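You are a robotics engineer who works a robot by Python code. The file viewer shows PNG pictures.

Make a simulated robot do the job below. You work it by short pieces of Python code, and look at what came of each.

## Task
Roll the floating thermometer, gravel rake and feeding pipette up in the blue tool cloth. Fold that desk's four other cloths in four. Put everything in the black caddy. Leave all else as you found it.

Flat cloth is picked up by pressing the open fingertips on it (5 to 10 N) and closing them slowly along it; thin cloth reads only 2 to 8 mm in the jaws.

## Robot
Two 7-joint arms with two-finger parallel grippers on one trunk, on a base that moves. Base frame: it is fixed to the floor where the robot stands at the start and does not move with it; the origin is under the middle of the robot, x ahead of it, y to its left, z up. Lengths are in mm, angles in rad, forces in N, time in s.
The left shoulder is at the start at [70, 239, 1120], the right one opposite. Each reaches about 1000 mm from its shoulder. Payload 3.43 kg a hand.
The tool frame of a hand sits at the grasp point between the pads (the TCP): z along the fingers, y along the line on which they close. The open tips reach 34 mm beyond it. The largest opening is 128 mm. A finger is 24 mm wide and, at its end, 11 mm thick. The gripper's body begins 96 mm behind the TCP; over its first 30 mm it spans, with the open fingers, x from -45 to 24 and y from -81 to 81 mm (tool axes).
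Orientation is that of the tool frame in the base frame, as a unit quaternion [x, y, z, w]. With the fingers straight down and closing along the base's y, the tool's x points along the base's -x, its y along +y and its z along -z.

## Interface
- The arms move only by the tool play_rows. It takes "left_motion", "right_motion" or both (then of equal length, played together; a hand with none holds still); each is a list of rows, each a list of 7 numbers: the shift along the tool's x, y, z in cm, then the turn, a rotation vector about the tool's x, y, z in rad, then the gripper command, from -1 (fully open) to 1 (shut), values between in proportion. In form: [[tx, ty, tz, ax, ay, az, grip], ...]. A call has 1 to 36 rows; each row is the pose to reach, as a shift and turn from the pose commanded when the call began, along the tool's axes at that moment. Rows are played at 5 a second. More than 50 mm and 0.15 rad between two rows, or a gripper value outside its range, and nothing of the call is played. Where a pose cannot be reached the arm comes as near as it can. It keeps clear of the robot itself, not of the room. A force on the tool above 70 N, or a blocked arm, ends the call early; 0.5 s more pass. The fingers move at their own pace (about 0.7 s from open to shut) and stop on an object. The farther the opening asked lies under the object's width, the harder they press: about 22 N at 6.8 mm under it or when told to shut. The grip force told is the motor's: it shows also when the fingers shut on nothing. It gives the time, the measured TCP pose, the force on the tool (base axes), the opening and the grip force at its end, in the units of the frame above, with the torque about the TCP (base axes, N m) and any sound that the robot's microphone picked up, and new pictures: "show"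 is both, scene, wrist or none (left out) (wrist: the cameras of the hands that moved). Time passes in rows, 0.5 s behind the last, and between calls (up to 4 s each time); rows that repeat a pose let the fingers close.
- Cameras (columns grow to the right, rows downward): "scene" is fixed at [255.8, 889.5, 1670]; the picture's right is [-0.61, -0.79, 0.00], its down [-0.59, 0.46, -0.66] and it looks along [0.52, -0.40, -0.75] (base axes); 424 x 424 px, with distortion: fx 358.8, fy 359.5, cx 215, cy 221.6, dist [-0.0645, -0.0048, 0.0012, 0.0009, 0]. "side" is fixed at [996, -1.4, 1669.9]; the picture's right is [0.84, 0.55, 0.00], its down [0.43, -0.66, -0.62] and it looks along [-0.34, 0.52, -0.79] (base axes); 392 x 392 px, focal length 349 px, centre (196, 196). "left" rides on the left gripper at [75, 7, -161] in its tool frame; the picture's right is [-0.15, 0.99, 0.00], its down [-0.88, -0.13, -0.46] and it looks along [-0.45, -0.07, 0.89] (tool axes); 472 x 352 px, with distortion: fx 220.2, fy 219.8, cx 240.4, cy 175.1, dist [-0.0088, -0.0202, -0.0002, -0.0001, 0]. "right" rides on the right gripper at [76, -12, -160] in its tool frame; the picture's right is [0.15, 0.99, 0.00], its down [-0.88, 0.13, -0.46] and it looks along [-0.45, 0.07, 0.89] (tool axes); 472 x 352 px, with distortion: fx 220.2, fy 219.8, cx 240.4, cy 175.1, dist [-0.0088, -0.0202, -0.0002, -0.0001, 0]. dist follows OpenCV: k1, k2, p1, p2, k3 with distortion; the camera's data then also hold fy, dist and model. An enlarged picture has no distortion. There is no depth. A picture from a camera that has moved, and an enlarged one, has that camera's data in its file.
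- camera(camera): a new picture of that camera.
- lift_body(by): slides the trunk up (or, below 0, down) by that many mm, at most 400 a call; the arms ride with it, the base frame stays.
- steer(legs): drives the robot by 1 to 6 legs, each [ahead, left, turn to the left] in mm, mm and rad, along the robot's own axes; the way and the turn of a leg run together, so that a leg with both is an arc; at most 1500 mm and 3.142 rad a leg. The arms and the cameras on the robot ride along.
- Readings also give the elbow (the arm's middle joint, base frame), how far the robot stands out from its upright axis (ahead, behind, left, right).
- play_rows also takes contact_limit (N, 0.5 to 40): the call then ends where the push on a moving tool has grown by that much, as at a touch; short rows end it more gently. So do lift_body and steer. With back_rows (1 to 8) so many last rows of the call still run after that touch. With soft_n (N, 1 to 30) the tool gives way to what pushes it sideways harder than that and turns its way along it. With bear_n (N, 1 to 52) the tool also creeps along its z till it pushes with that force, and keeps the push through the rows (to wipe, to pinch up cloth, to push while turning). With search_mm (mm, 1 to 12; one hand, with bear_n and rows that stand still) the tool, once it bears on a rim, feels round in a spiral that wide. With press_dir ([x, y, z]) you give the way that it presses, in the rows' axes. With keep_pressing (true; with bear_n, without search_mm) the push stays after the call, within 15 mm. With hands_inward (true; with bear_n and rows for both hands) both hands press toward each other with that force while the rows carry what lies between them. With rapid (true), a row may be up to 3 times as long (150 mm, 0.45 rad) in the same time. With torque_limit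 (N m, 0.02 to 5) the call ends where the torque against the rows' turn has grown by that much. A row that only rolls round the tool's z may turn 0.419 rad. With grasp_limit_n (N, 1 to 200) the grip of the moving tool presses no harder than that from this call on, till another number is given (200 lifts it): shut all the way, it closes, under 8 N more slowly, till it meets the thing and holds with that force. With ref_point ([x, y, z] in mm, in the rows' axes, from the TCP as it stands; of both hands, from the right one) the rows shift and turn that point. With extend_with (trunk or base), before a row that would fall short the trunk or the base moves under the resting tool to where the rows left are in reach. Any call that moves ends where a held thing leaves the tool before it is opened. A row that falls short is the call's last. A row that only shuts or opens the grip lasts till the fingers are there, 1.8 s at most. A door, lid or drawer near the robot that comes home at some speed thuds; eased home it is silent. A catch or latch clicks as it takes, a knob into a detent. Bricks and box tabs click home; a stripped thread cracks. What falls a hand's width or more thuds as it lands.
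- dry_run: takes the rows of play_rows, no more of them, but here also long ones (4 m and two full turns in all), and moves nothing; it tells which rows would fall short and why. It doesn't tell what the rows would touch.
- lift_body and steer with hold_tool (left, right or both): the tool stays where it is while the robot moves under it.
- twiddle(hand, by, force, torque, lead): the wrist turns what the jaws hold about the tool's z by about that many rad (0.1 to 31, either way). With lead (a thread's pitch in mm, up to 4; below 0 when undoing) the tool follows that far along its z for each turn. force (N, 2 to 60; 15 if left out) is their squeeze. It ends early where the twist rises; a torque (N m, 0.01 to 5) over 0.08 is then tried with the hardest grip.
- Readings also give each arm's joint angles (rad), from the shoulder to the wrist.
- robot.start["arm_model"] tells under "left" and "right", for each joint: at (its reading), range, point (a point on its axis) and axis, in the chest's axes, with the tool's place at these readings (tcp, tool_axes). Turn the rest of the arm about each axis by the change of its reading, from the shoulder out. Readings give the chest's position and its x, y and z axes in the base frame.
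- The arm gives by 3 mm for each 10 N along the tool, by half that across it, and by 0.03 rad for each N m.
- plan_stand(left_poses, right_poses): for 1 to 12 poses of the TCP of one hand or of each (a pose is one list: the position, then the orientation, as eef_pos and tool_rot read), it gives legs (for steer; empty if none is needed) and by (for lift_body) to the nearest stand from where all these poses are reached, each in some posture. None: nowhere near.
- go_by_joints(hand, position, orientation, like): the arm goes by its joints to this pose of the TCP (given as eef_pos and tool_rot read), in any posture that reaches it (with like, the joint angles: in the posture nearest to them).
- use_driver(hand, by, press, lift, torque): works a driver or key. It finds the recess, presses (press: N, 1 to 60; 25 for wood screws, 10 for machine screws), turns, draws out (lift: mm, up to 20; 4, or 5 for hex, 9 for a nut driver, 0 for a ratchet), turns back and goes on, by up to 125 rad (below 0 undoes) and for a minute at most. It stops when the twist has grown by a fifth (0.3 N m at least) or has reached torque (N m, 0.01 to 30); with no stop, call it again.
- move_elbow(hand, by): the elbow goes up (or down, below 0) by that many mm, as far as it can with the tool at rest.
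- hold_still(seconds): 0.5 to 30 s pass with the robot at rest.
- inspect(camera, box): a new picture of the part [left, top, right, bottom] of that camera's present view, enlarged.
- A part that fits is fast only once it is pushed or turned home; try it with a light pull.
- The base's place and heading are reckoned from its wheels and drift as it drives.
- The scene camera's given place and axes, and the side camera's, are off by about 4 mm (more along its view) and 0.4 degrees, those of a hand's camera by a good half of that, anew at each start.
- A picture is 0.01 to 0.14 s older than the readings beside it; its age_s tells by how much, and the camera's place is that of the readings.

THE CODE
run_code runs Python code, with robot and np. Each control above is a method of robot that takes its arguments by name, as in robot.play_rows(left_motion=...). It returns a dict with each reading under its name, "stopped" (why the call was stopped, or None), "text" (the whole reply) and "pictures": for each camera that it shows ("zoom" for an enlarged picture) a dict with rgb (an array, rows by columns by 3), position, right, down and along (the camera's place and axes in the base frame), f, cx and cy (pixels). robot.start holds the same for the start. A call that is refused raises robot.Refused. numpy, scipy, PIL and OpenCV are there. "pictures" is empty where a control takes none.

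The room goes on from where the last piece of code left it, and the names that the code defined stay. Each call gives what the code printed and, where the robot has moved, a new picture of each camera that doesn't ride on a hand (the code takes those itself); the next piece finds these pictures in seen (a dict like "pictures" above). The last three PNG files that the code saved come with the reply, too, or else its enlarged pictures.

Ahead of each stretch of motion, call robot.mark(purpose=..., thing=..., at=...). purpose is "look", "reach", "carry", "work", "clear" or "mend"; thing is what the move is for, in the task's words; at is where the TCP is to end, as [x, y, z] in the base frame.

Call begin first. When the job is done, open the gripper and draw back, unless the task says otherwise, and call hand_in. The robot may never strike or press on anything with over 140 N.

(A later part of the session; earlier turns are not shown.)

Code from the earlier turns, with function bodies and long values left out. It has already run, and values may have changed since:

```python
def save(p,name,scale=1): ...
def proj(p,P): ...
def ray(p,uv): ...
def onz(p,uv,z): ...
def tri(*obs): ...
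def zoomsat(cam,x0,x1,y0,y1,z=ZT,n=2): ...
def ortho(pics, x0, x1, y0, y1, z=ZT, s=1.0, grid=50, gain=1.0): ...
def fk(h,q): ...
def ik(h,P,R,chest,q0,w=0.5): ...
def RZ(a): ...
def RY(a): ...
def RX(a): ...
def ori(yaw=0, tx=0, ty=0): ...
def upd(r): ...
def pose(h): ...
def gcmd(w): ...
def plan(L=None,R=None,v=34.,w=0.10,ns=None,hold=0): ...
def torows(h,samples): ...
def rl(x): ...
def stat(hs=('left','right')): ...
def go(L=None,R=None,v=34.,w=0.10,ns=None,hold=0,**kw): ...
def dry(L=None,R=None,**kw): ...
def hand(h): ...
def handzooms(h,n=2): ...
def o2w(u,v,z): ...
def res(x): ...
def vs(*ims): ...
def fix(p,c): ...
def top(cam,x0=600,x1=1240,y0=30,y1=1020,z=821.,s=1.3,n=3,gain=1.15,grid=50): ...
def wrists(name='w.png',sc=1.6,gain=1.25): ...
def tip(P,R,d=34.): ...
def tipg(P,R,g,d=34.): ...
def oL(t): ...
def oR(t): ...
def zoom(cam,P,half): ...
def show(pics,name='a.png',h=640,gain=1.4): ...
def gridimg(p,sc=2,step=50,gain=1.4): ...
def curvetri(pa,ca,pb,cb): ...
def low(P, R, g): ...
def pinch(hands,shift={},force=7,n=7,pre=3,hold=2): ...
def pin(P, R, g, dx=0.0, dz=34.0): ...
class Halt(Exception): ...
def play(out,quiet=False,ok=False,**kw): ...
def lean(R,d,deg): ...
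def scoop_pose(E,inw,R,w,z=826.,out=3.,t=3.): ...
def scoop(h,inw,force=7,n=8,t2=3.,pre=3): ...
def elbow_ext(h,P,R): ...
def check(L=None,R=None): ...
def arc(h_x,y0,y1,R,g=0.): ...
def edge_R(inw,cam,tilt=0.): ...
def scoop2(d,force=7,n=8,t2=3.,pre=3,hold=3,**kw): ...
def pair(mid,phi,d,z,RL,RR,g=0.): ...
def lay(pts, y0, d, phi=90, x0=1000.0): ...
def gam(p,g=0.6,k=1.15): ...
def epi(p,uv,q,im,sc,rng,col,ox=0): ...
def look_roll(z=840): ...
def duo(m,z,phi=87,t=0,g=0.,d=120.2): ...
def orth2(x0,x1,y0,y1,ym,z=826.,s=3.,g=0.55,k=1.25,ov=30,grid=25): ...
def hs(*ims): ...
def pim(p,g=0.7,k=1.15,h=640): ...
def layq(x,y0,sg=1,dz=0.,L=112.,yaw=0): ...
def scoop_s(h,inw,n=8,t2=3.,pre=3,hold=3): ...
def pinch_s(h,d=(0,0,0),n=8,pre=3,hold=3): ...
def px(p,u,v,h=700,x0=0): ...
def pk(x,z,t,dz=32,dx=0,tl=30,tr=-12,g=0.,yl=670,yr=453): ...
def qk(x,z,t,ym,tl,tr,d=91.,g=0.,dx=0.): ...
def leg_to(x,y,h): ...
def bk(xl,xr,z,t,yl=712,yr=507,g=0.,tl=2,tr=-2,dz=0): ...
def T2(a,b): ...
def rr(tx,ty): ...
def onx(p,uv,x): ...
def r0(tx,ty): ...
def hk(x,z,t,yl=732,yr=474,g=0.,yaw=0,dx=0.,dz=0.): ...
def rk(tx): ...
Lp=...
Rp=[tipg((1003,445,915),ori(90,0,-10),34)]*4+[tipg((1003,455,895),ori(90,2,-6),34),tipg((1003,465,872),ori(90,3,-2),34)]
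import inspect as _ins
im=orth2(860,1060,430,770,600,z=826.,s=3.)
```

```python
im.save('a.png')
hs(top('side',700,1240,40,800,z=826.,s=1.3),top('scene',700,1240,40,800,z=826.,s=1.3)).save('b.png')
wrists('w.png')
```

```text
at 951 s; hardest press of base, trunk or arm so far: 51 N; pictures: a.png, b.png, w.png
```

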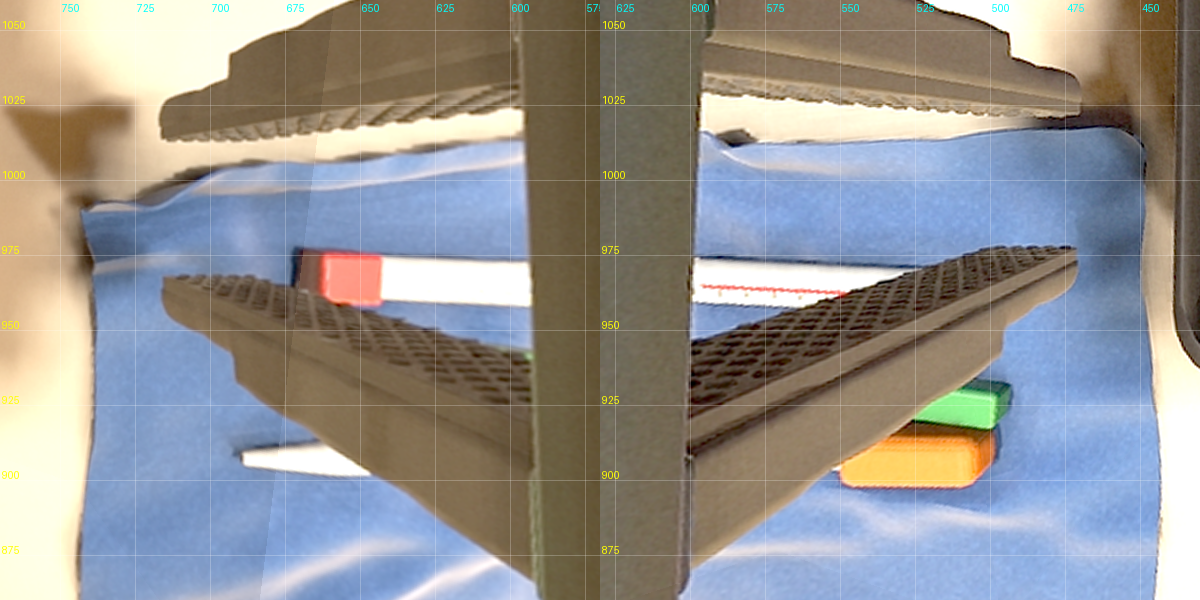

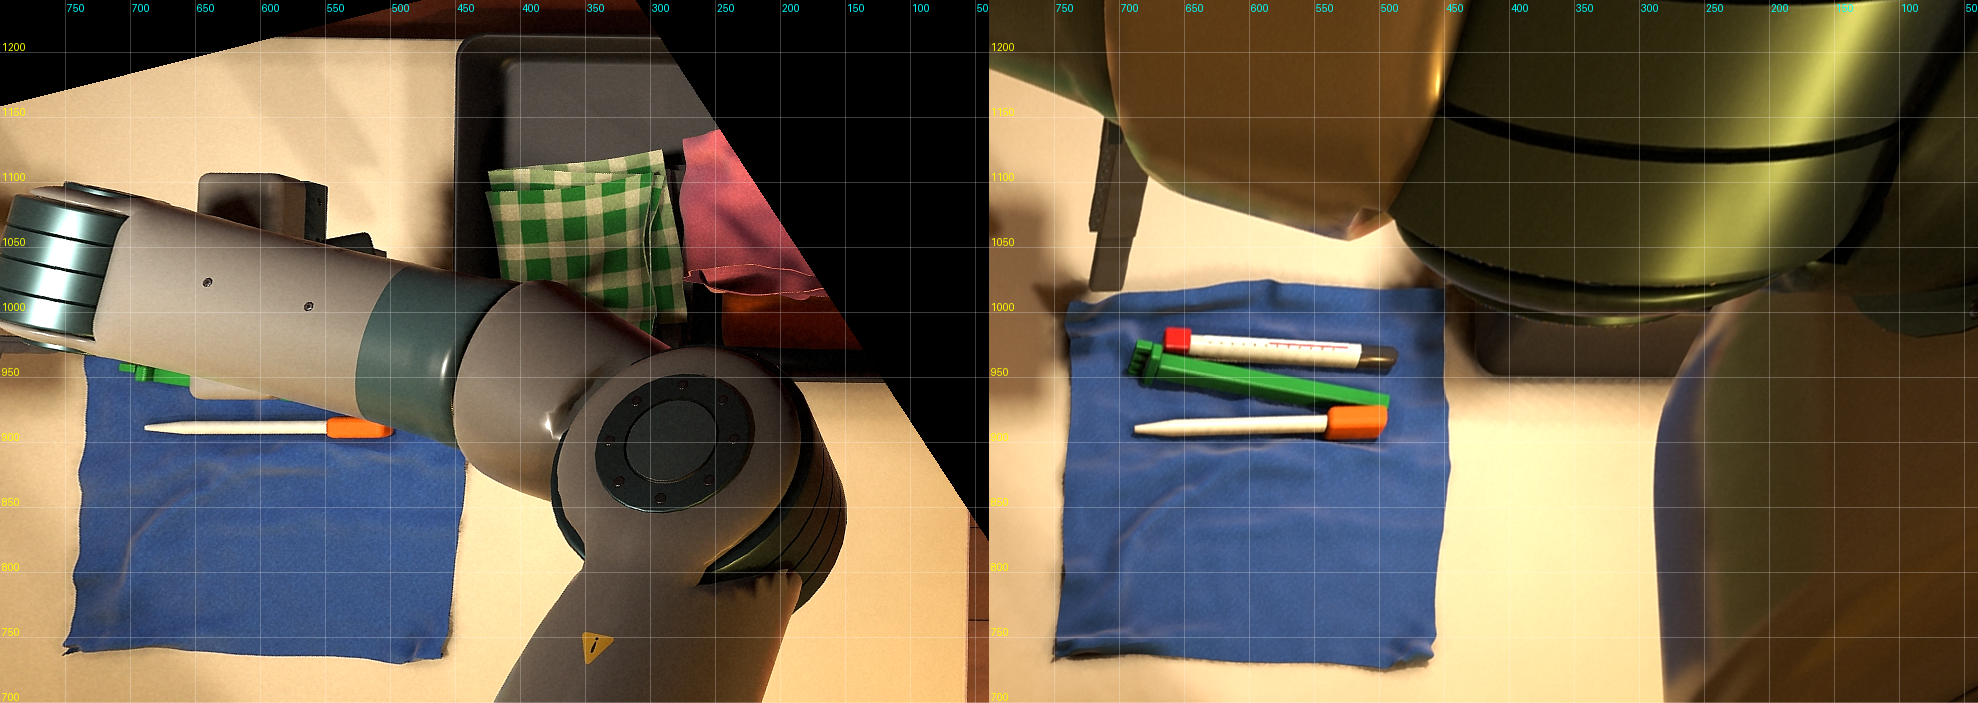

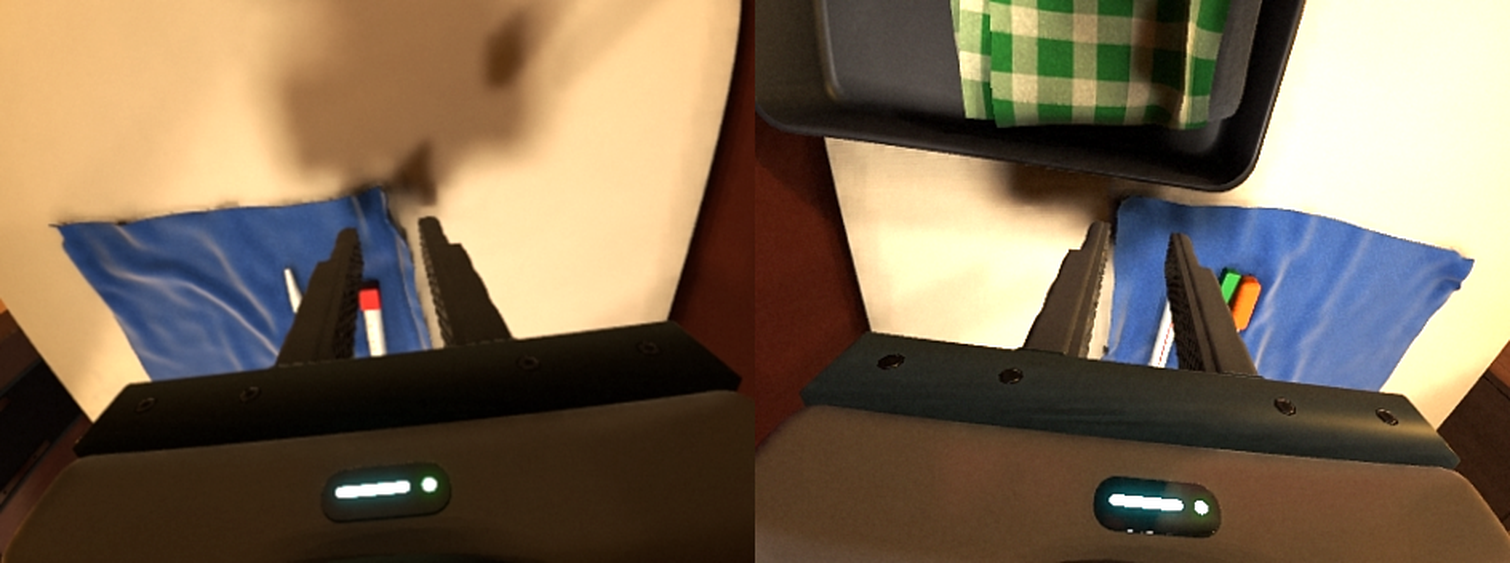

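```python
inw=(-1,0)
spl=scoop_pose((999,724),inw,ori(-90,0,2),32,z=826,out=5,t=3)
spr=scoop_pose((1018,467),inw,ori(90,0,-2),32,z=826,out=5,t=3)
robot.mark(purpose="reach",thing="blue tool cloth's far edge",at=[round(float(a)) for a in spl[0]])
go([(spl[0]+[0,0,14],spl[1],32),spl],[(spr[0]+[0,0,14],spr[1],32),spr],ns=[3,2],quiet=True)
robot.mark(purpose="work",thing="blue tool cloth's far edge",at=[round(float(a)) for a in spl[0]+[-14,0,-6]])
scoop2({'left':inw,'right':inw},force=6,t2=2)
wrists('w.png')
```

```text
left pos [978.5 723.2 855.2] z [-0.08 -0.04 -1.  ] F [1.6, -0.2, 5.6] gap 2.5 gF 14.1 elb [805.0, 974.0, 1233.0] q [ 0.96  0.7  -1.61  1.64  1.13 -1.2  -0.6 ]
right pos [996.1 466.6 855.6] z [-0.08  0.04 -1.  ] F [0.7, 1.2, 5.9] gap 1.9 gF 13.5 elb [903.0, 152.0, 1189.0] q [ 0.94  0.3  -1.58  1.48  1.07 -1.32 -0.28]
at 956 s; hardest press of base, trunk or arm so far: 51 N; pictures: scene, side, w.png
```

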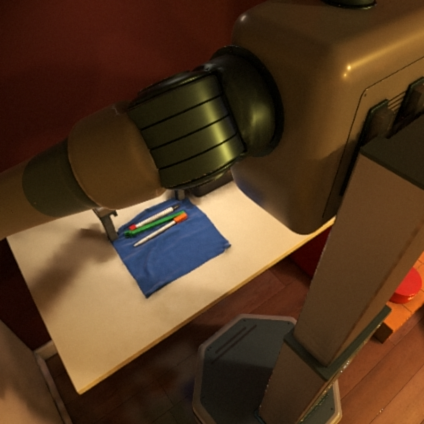

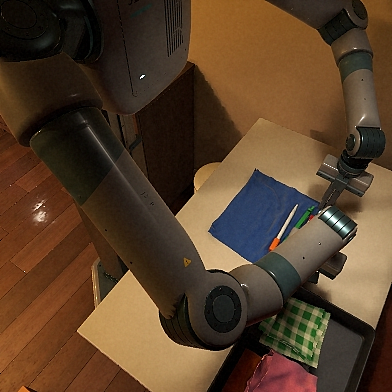

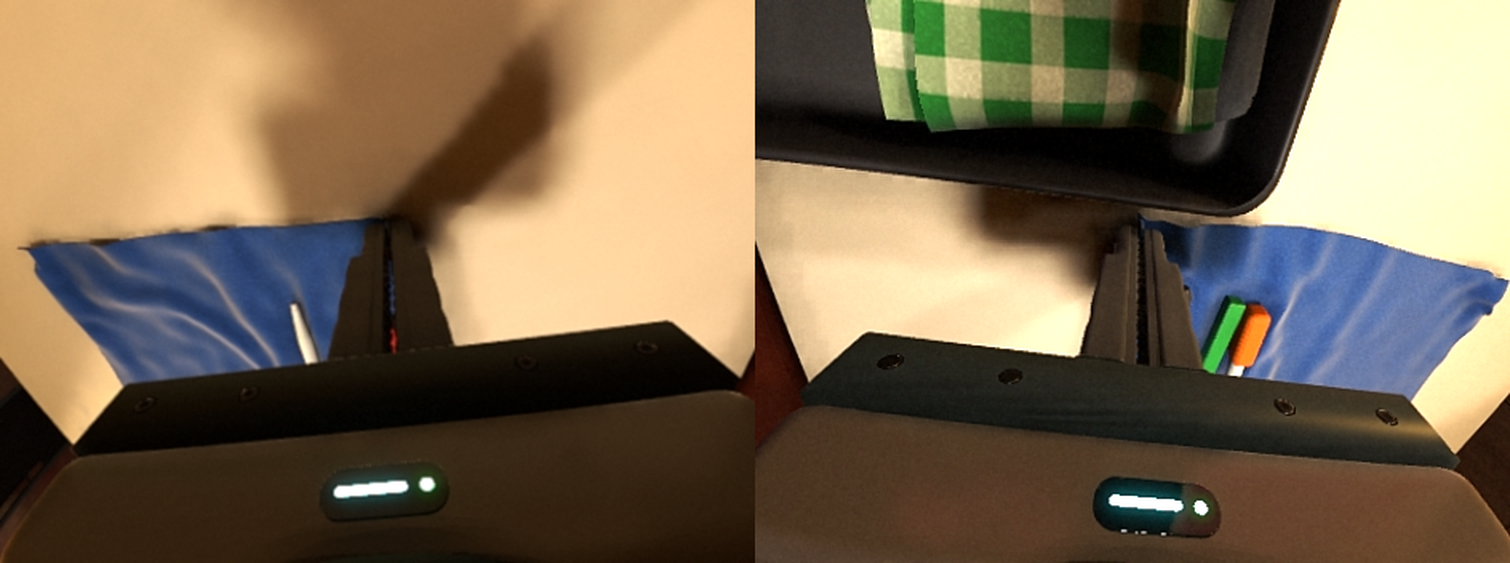

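```python
a=bk(972,988,838,-2,yl=723,yr=467); b=bk(960,974,856,-14,yl=724,yr=466)
robot.mark(purpose="work",thing="blue tool cloth: far edge over the tools",at=[round(float(v)) for v in b[0][0]])
go([a[0],b[0]],[a[1],b[1]],ns=[3,4],hold=1)
show([zoom('scene',(950,595,835),55),zoom('side',(950,595,835),55)],'a.png')
wrists('w.png')
```

```text
left pos [950.5 725.6 886.3] z [ 0.23 -0.03 -0.97] F [0.1, -1.0, -0.3] gap 2.5 gF 13.3 elb [755.0, 1018.0, 1236.0] q [ 0.87  0.84 -1.61  1.99  0.67 -1.17 -0.28]
right pos [964.6 464.6 886.7] z [ 0.24  0.03 -0.97] F [-0.9, 2.3, -0.6] gap 1.9 gF 13.3 elb [890.0, 124.0, 1181.0] q [ 0.91  0.37 -1.66  1.84  0.64 -1.42  0.07]
at 958 s; hardest press of base, trunk or arm so far: 51 N; pictures: scene, side, a.png, w.png
```

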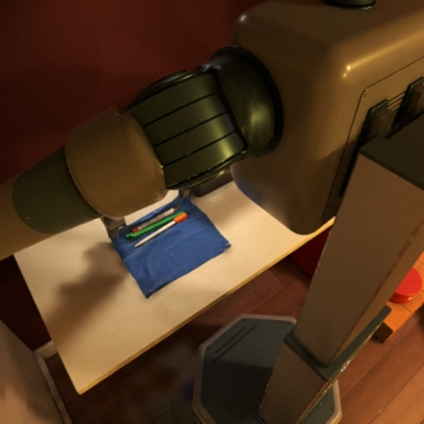

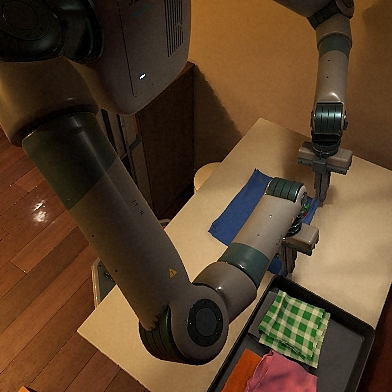

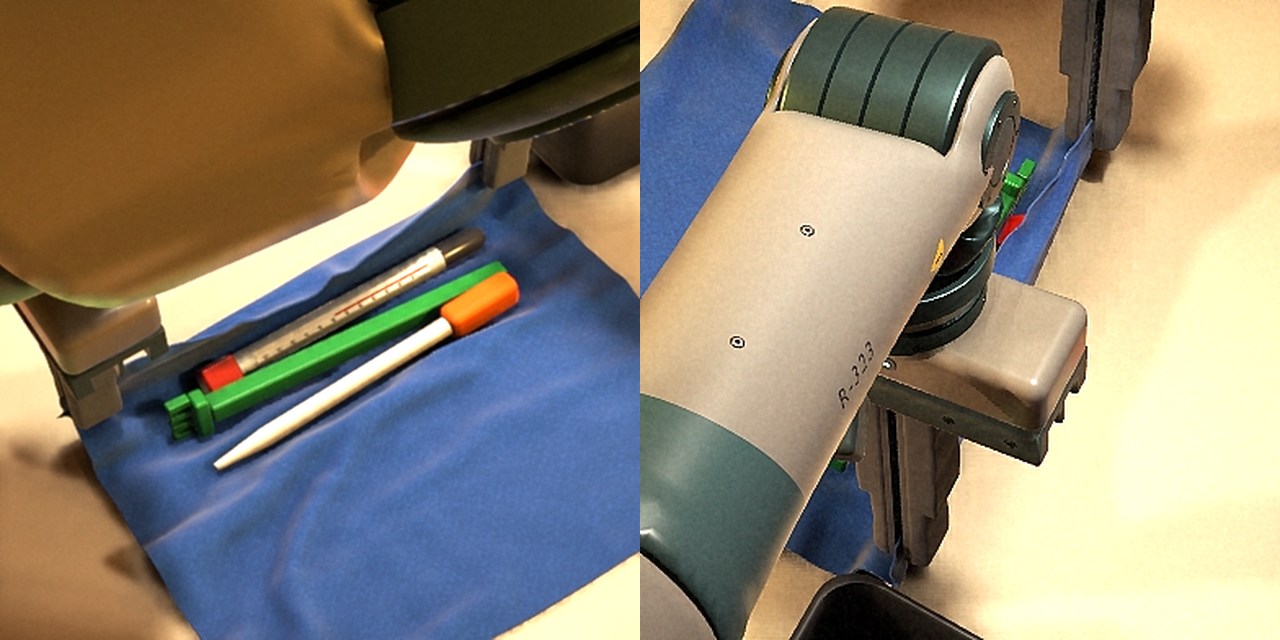

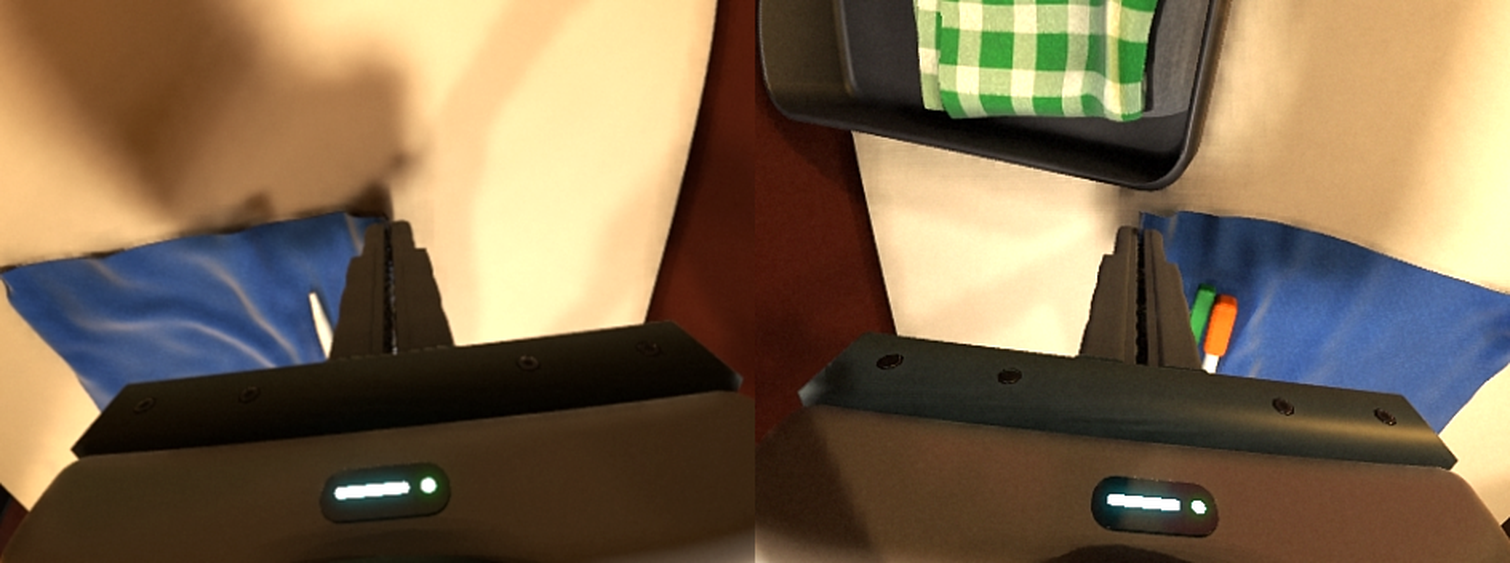

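```python
a=bk(942,952,866,-19,yl=724,yr=466); b=bk(916,920,864,-24,yl=724,yr=466)
go([a[0],b[0]],[a[1],b[1]],ns=[4,5],hold=1)
show([zoom('scene',(930,595,835),55),zoom('side',(930,595,835),55)],'a.png')
wrists('w.png')
```

```text
left pos [902.4 725.1 894.5] z [ 0.41 -0.04 -0.91] F [0.3, -0.6, 0.4] gap 2.5 gF 13.5 elb [707.0, 1038.0, 1221.0] q [ 0.73  0.92 -1.62  2.17  0.28 -1.2  -0.1 ]
right pos [906.4 464.9 895. ] z [ 0.4   0.03 -0.92] F [-1.2, 1.1, -1.3] gap 1.9 gF 13.5 elb [869.0, 126.0, 1156.0] q [ 0.84  0.36 -1.77  2.03  0.34 -1.58  0.26]
at 961 s; hardest press of base, trunk or arm so far: 51 N; pictures: scene, side, a.png, w.png
```

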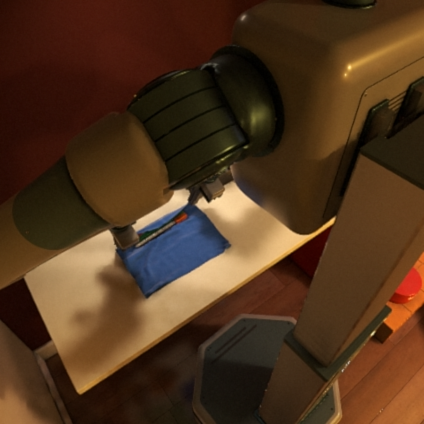

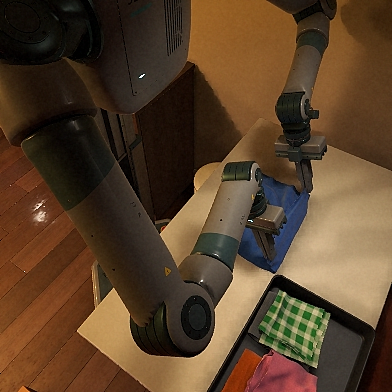

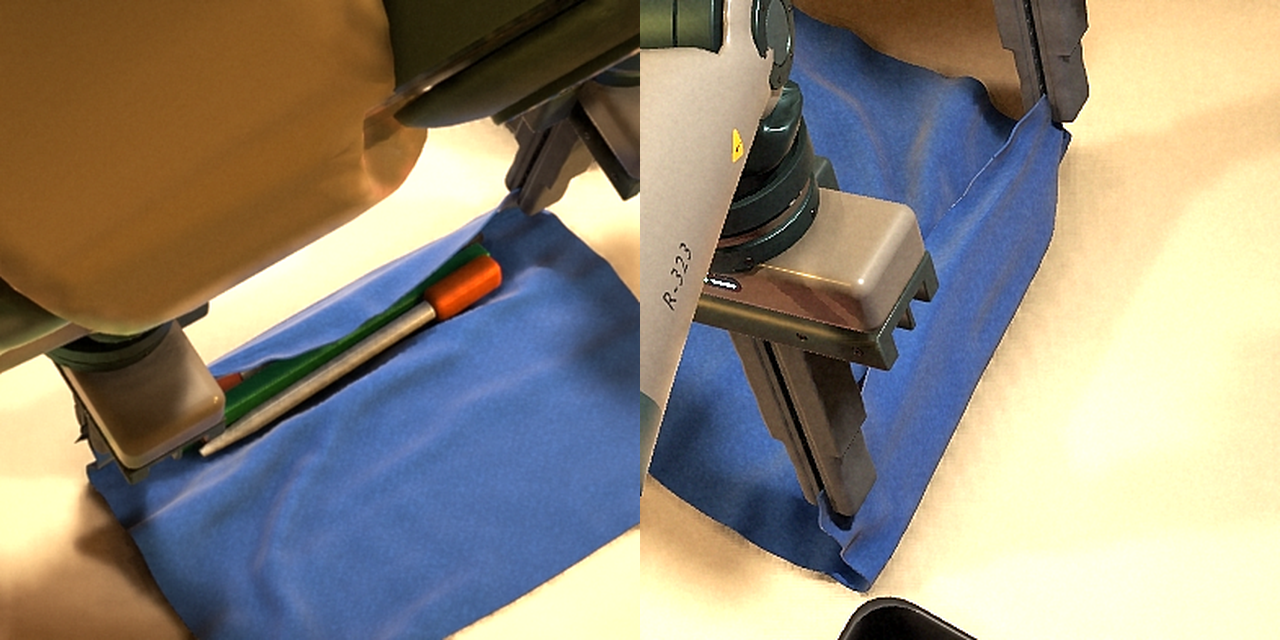

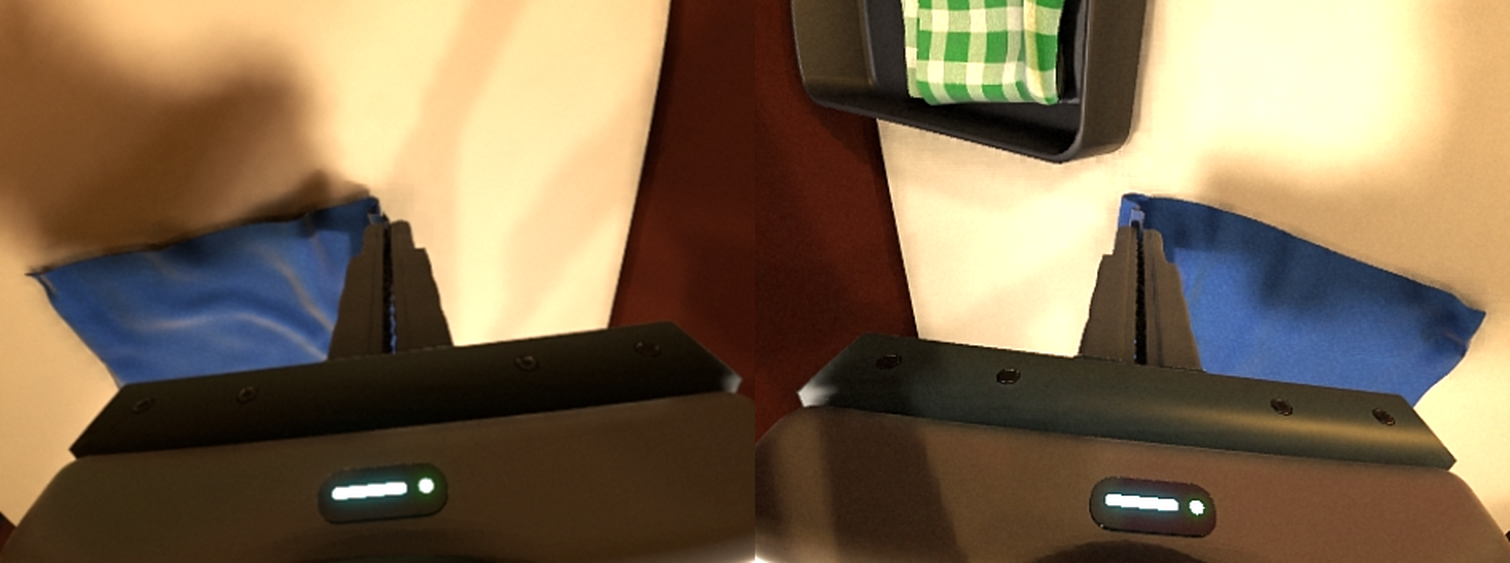

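```python
hs(top('scene',820,1020,430,770,z=830.,s=2.5,grid=25),top('side',820,1020,430,770,z=826.,s=2.5,grid=25)).save('b.png')
```

```text
at 961 s; hardest press of base, trunk or arm so far: 51 N; pictures: b.png
```

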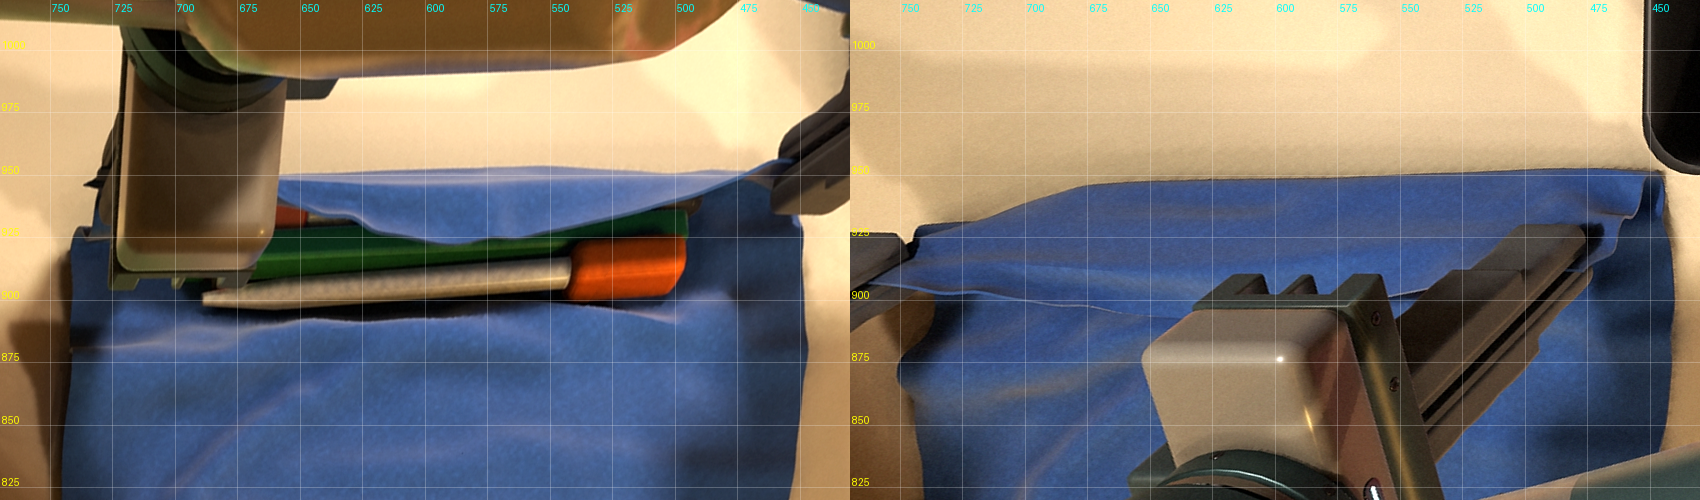

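```python
a=bk(899,904,854,-26,yl=724,yr=466); b=bk(889,895,838,-26,yl=724,yr=466)
go([a[0],b[0]],[a[1],b[1]],ns=[3,3],hold=1)
show([zoom('scene',(920,595,835),55),zoom('side',(920,595,835),55)],'a.png')
```

```text
left pos [874.1 725.5 868.7] z [ 0.44 -0.03 -0.9 ] F [-0.1, -0.9, 1.7] gap 2.2 gF 21.7 elb [688.0, 1036.0, 1205.0] q [ 0.65  0.92 -1.66  2.17  0.13 -1.19 -0.02]
right pos [880.4 465.4 868.6] z [ 0.44  0.03 -0.9 ] F [-1.3, 2.0, -0.8] gap 1.9 gF 13.7 elb [849.0, 131.0, 1134.0] q [ 0.77  0.34 -1.82  2.01  0.22 -1.59  0.31]
at 962 s; hardest press of base, trunk or arm so far: 51 N; pictures: scene, side, a.png
```

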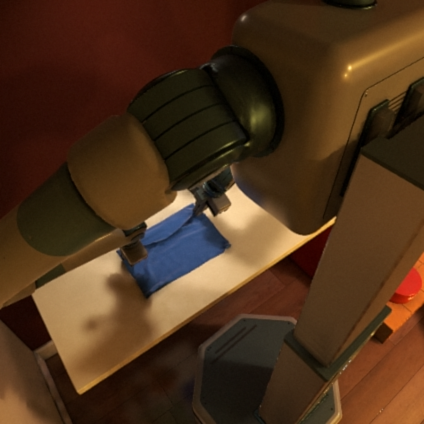

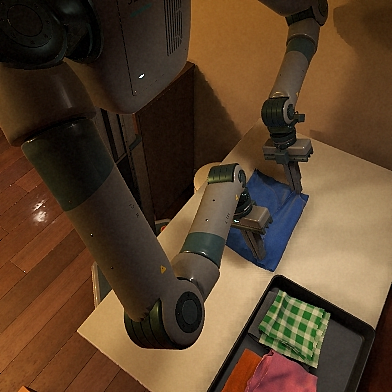

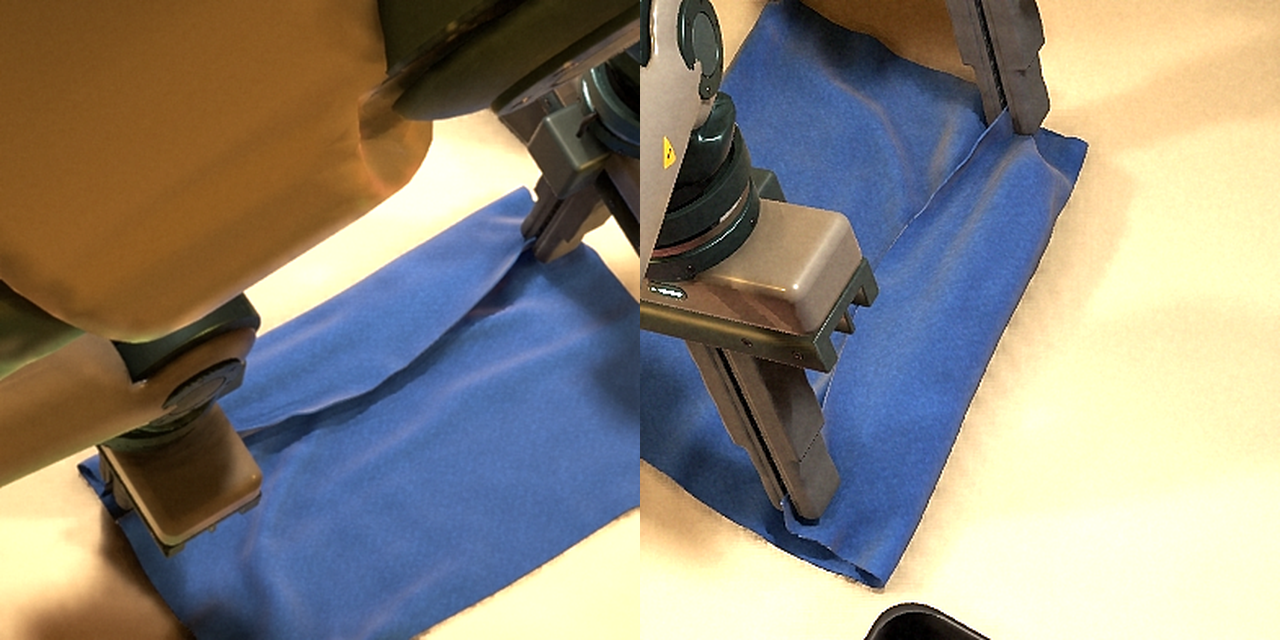

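```python
a=bk(888,894,839,-25,yl=724,yr=466,g=16); b=bk(862,868,842,-15,yl=724,yr=466,g=18)
c=bk(815,815,868,-8,yl=726,yr=472,g=28); d=bk(752,748,868,-3,yl=728,yr=480,g=34)
robot.mark(purpose="clear",thing="blue tool cloth's far edge",at=[round(float(v)) for v in b[0][0]])
go([a[0],b[0]],[a[1],b[1]],ns=[2,3],quiet=True)
robot.mark(purpose="reach",thing="blue tool cloth's near edge",at=[round(float(v)) for v in d[0][0]])
go([c[0],d[0]],[c[1],d[1]],ns=[3,4])
orth2(700,960,430,780,600,z=823.,s=2.6).save('a.png')
hs(top('scene',700,1000,430,780,z=826.,s=2.2,grid=25),top('side',700,1000,430,780,z=826.,s=2.2,grid=25)).save('b.png')
```

```text
left pos [750.4 729.4 901.6] z [ 0.06 -0.03 -1.  ] F [-0.1, 0.8, 0.0] gap 34.4 gF 0.0 elb [683.0, 1056.0, 1233.0] q [ 0.7   0.99 -1.71  2.37  0.54 -1.33 -0.09]
right pos [745.7 478.6 901.1] z [ 0.05  0.03 -1.  ] F [-0.2, -0.2, -0.4] gap 34.1 gF 0.1 elb [835.0, 148.0, 1117.0] q [ 0.72  0.3  -1.75  2.18  0.59 -1.7   0.37]
at 966 s; hardest press of base, trunk or arm so far: 51 N; pictures: scene, side, a.png, b.png
```

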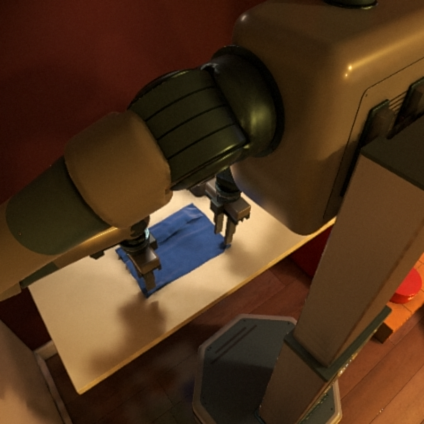

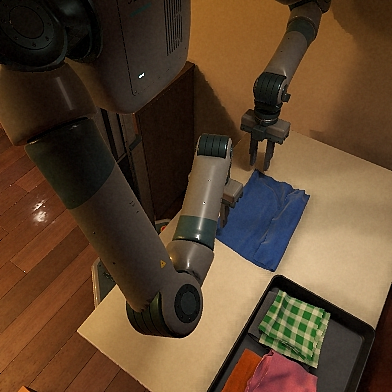

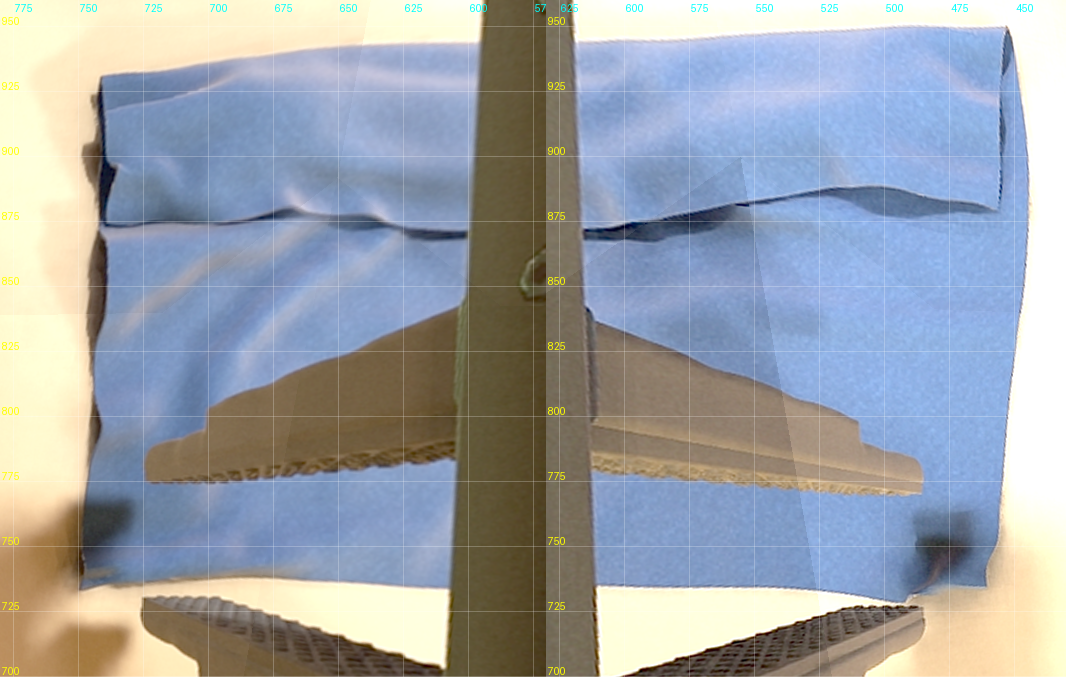

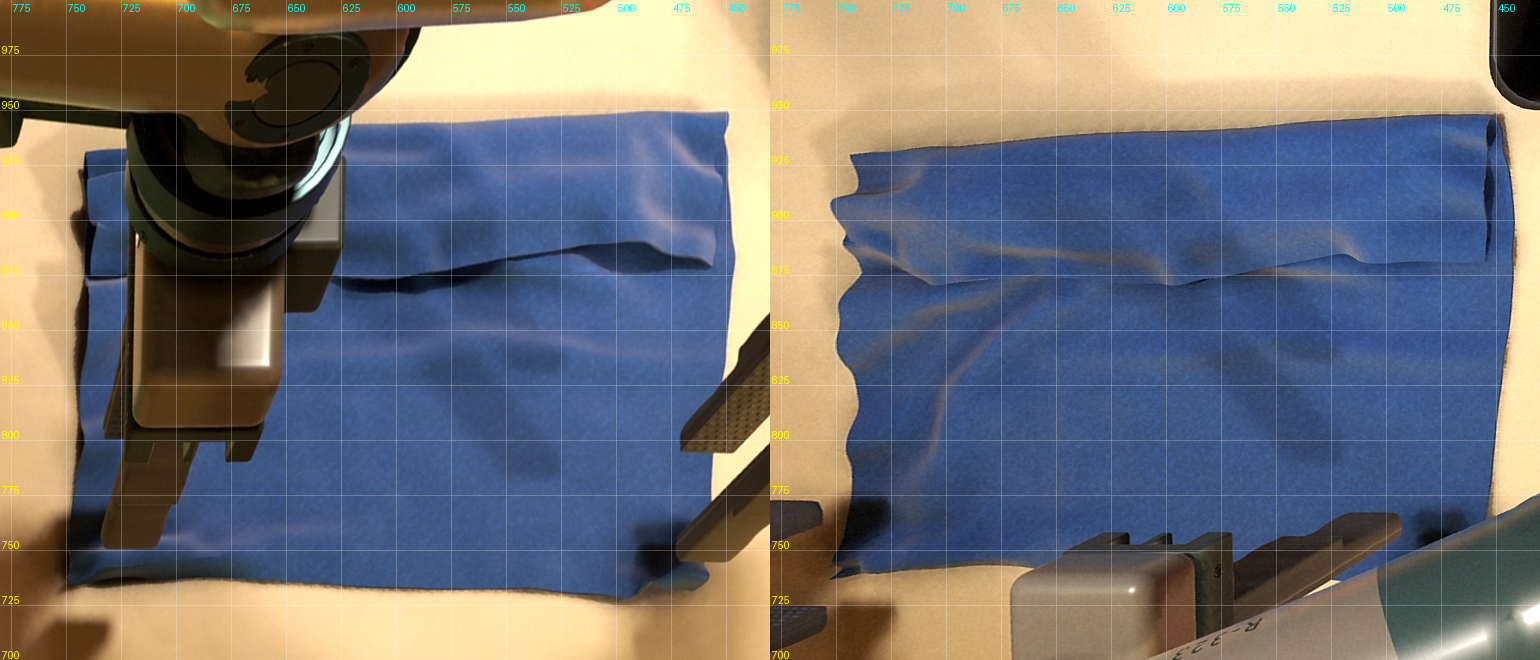

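```python
inw=(1,0)
spl=scoop_pose((736,731),inw,ori(-90,0,2),34,z=826,out=5,t=3)
spr=scoop_pose((731,480),inw,ori(90,0,-2),34,z=826,out=5,t=3)
go([(spl[0]+[0,0,14],spl[1],34),spl],[(spr[0]+[0,0,14],spr[1],34),spr],ns=[2,2],quiet=True)
robot.mark(purpose="work",thing="blue tool cloth's near edge",at=[round(float(a)) for a in spl[0]+[15,0,-6]])
scoop2({'left':inw,'right':inw},force=6,t2=2)
```

```text
left pos [759.1 731.5 855. ] z [ 0.08 -0.04 -1.  ] F [-2.1, 0.3, 6.0] gap 2.8 gF 14.2 elb [678.0, 1047.0, 1216.0] q [ 0.65  0.96 -1.72  2.24  0.47 -1.23 -0.11]
right pos [754.6 479.6 855.4] z [ 0.08  0.03 -1.  ] F [-1.8, -0.1, 6.6] gap 3.1 gF 7.6 elb [824.0, 146.0, 1107.0] q [ 0.68  0.3  -1.79  2.06  0.51 -1.6   0.32]
at 970 s; hardest press of base, trunk or arm so far: 51 N; pictures: scene, side
```

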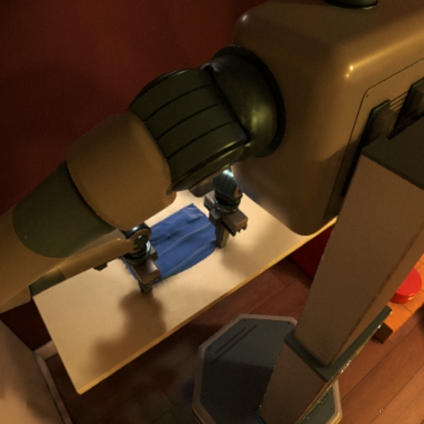

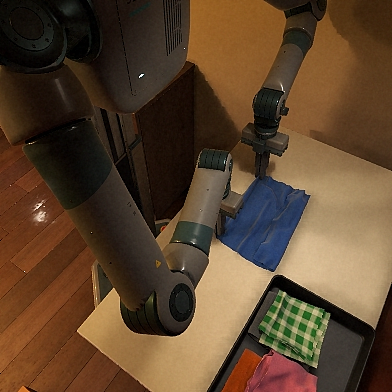

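```python
W_=[bk(770,768,858,0,yl=731,yr=479),bk(812,814,912,4,yl=729,yr=477),bk(872,878,938,10,yl=727,yr=474),bk(925,935,928,16,yl=725,yr=472)]
robot.mark(purpose="work",thing="blue tool cloth: wrap round the tools",at=[round(float(v)) for v in W_[-1][0][0]])
go([a[0] for a in W_],[a[1] for a in W_],ns=[3,4,4,4],hold=1)
show([zoom('scene',(900,595,860),62),zoom('side',(900,595,860),62)],'a.png')
wrists('w.png')
```

```text
left pos [935.3 725.6 959.2] z [-0.27 -0.03 -0.96] F [-0.7, -0.7, -0.7] gap 2.8 gF 13.2 elb [807.0, 999.0, 1276.0] q [ 1.06  0.78 -1.54  1.83  1.38 -1.46 -0.57]
right pos [945.6 468.9 959. ] z [-0.27  0.04 -0.96] F [-0.7, 0.4, 0.0] gap 2.8 gF 7.6 elb [910.0, 134.0, 1205.0] q [ 0.97  0.35 -1.42  1.7   1.28 -1.58 -0.2 ]
at 974 s; hardest press of base, trunk or arm so far: 51 N; pictures: scene, side, a.png, w.png
```

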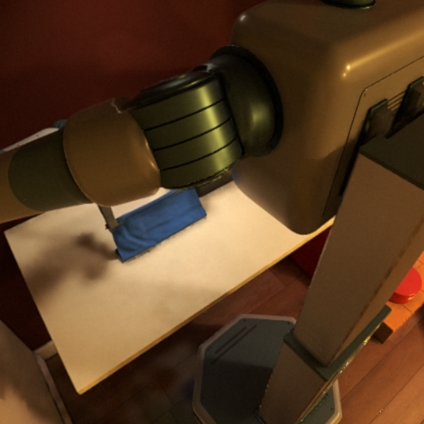

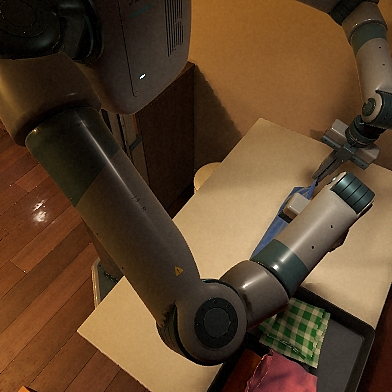

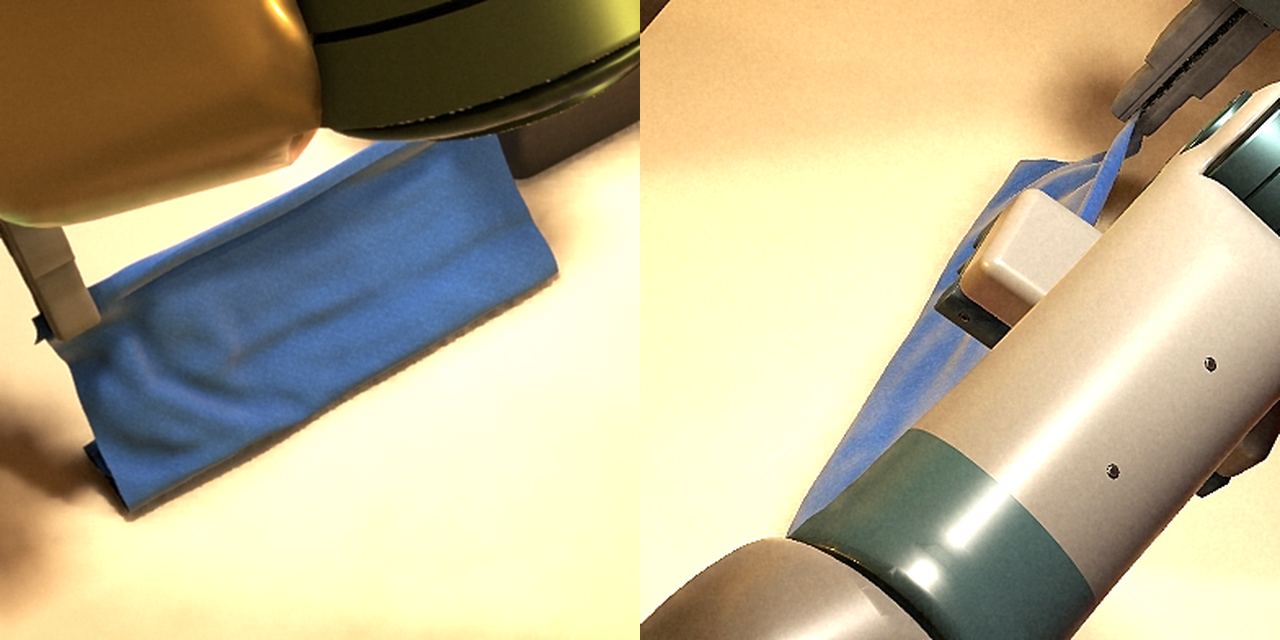

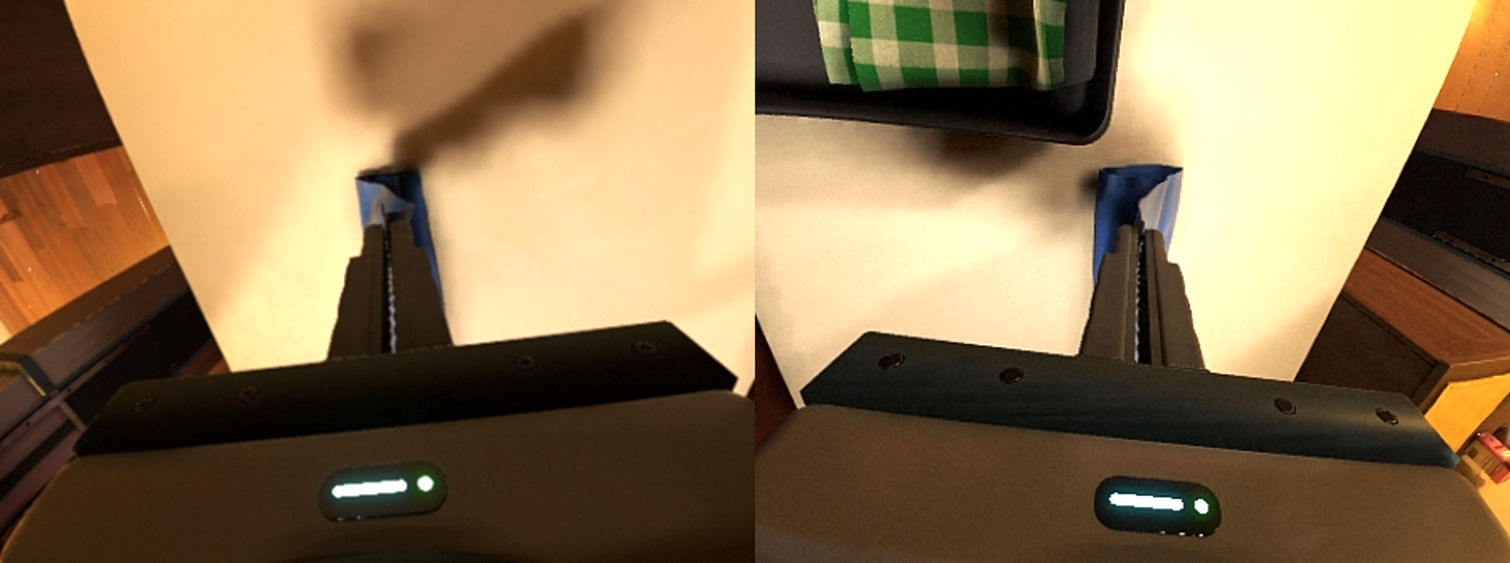

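```python
W_=[bk(958,970,900,21,yl=724,yr=471),bk(982,995,858,25,yl=724,yr=470)]
go([a[0] for a in W_],[a[1] for a in W_],ns=[4,4],hold=1)
hs(top('scene',840,1060,430,780,z=826.,s=2.2,grid=25),top('side',840,1060,430,780,z=826.,s=2.2,grid=25)).save('b.png')
orth2(840,1060,430,780,600,z=826.,s=2.6).save('a.png')
```

```text
left pos [995.9 725.  888.4] z [-0.42 -0.03 -0.91] F [-0.3, -0.7, -1.0] gap 2.8 gF 13.5 elb [848.0, 925.0, 1238.0] q [ 1.02  0.56 -1.55  1.31  1.49 -1.51 -0.88]
right pos [1008.8  469.1  888.2] z [-0.43  0.03 -0.9 ] F [-0.3, 0.2, 0.4] gap 2.8 gF 7.7 elb [913.0, 196.0, 1193.0] q [ 0.95  0.2  -1.41  1.16  1.39 -1.57 -0.59]
at 976 s; hardest press of base, trunk or arm so far: 51 N; pictures: scene, side, b.png, a.png
```

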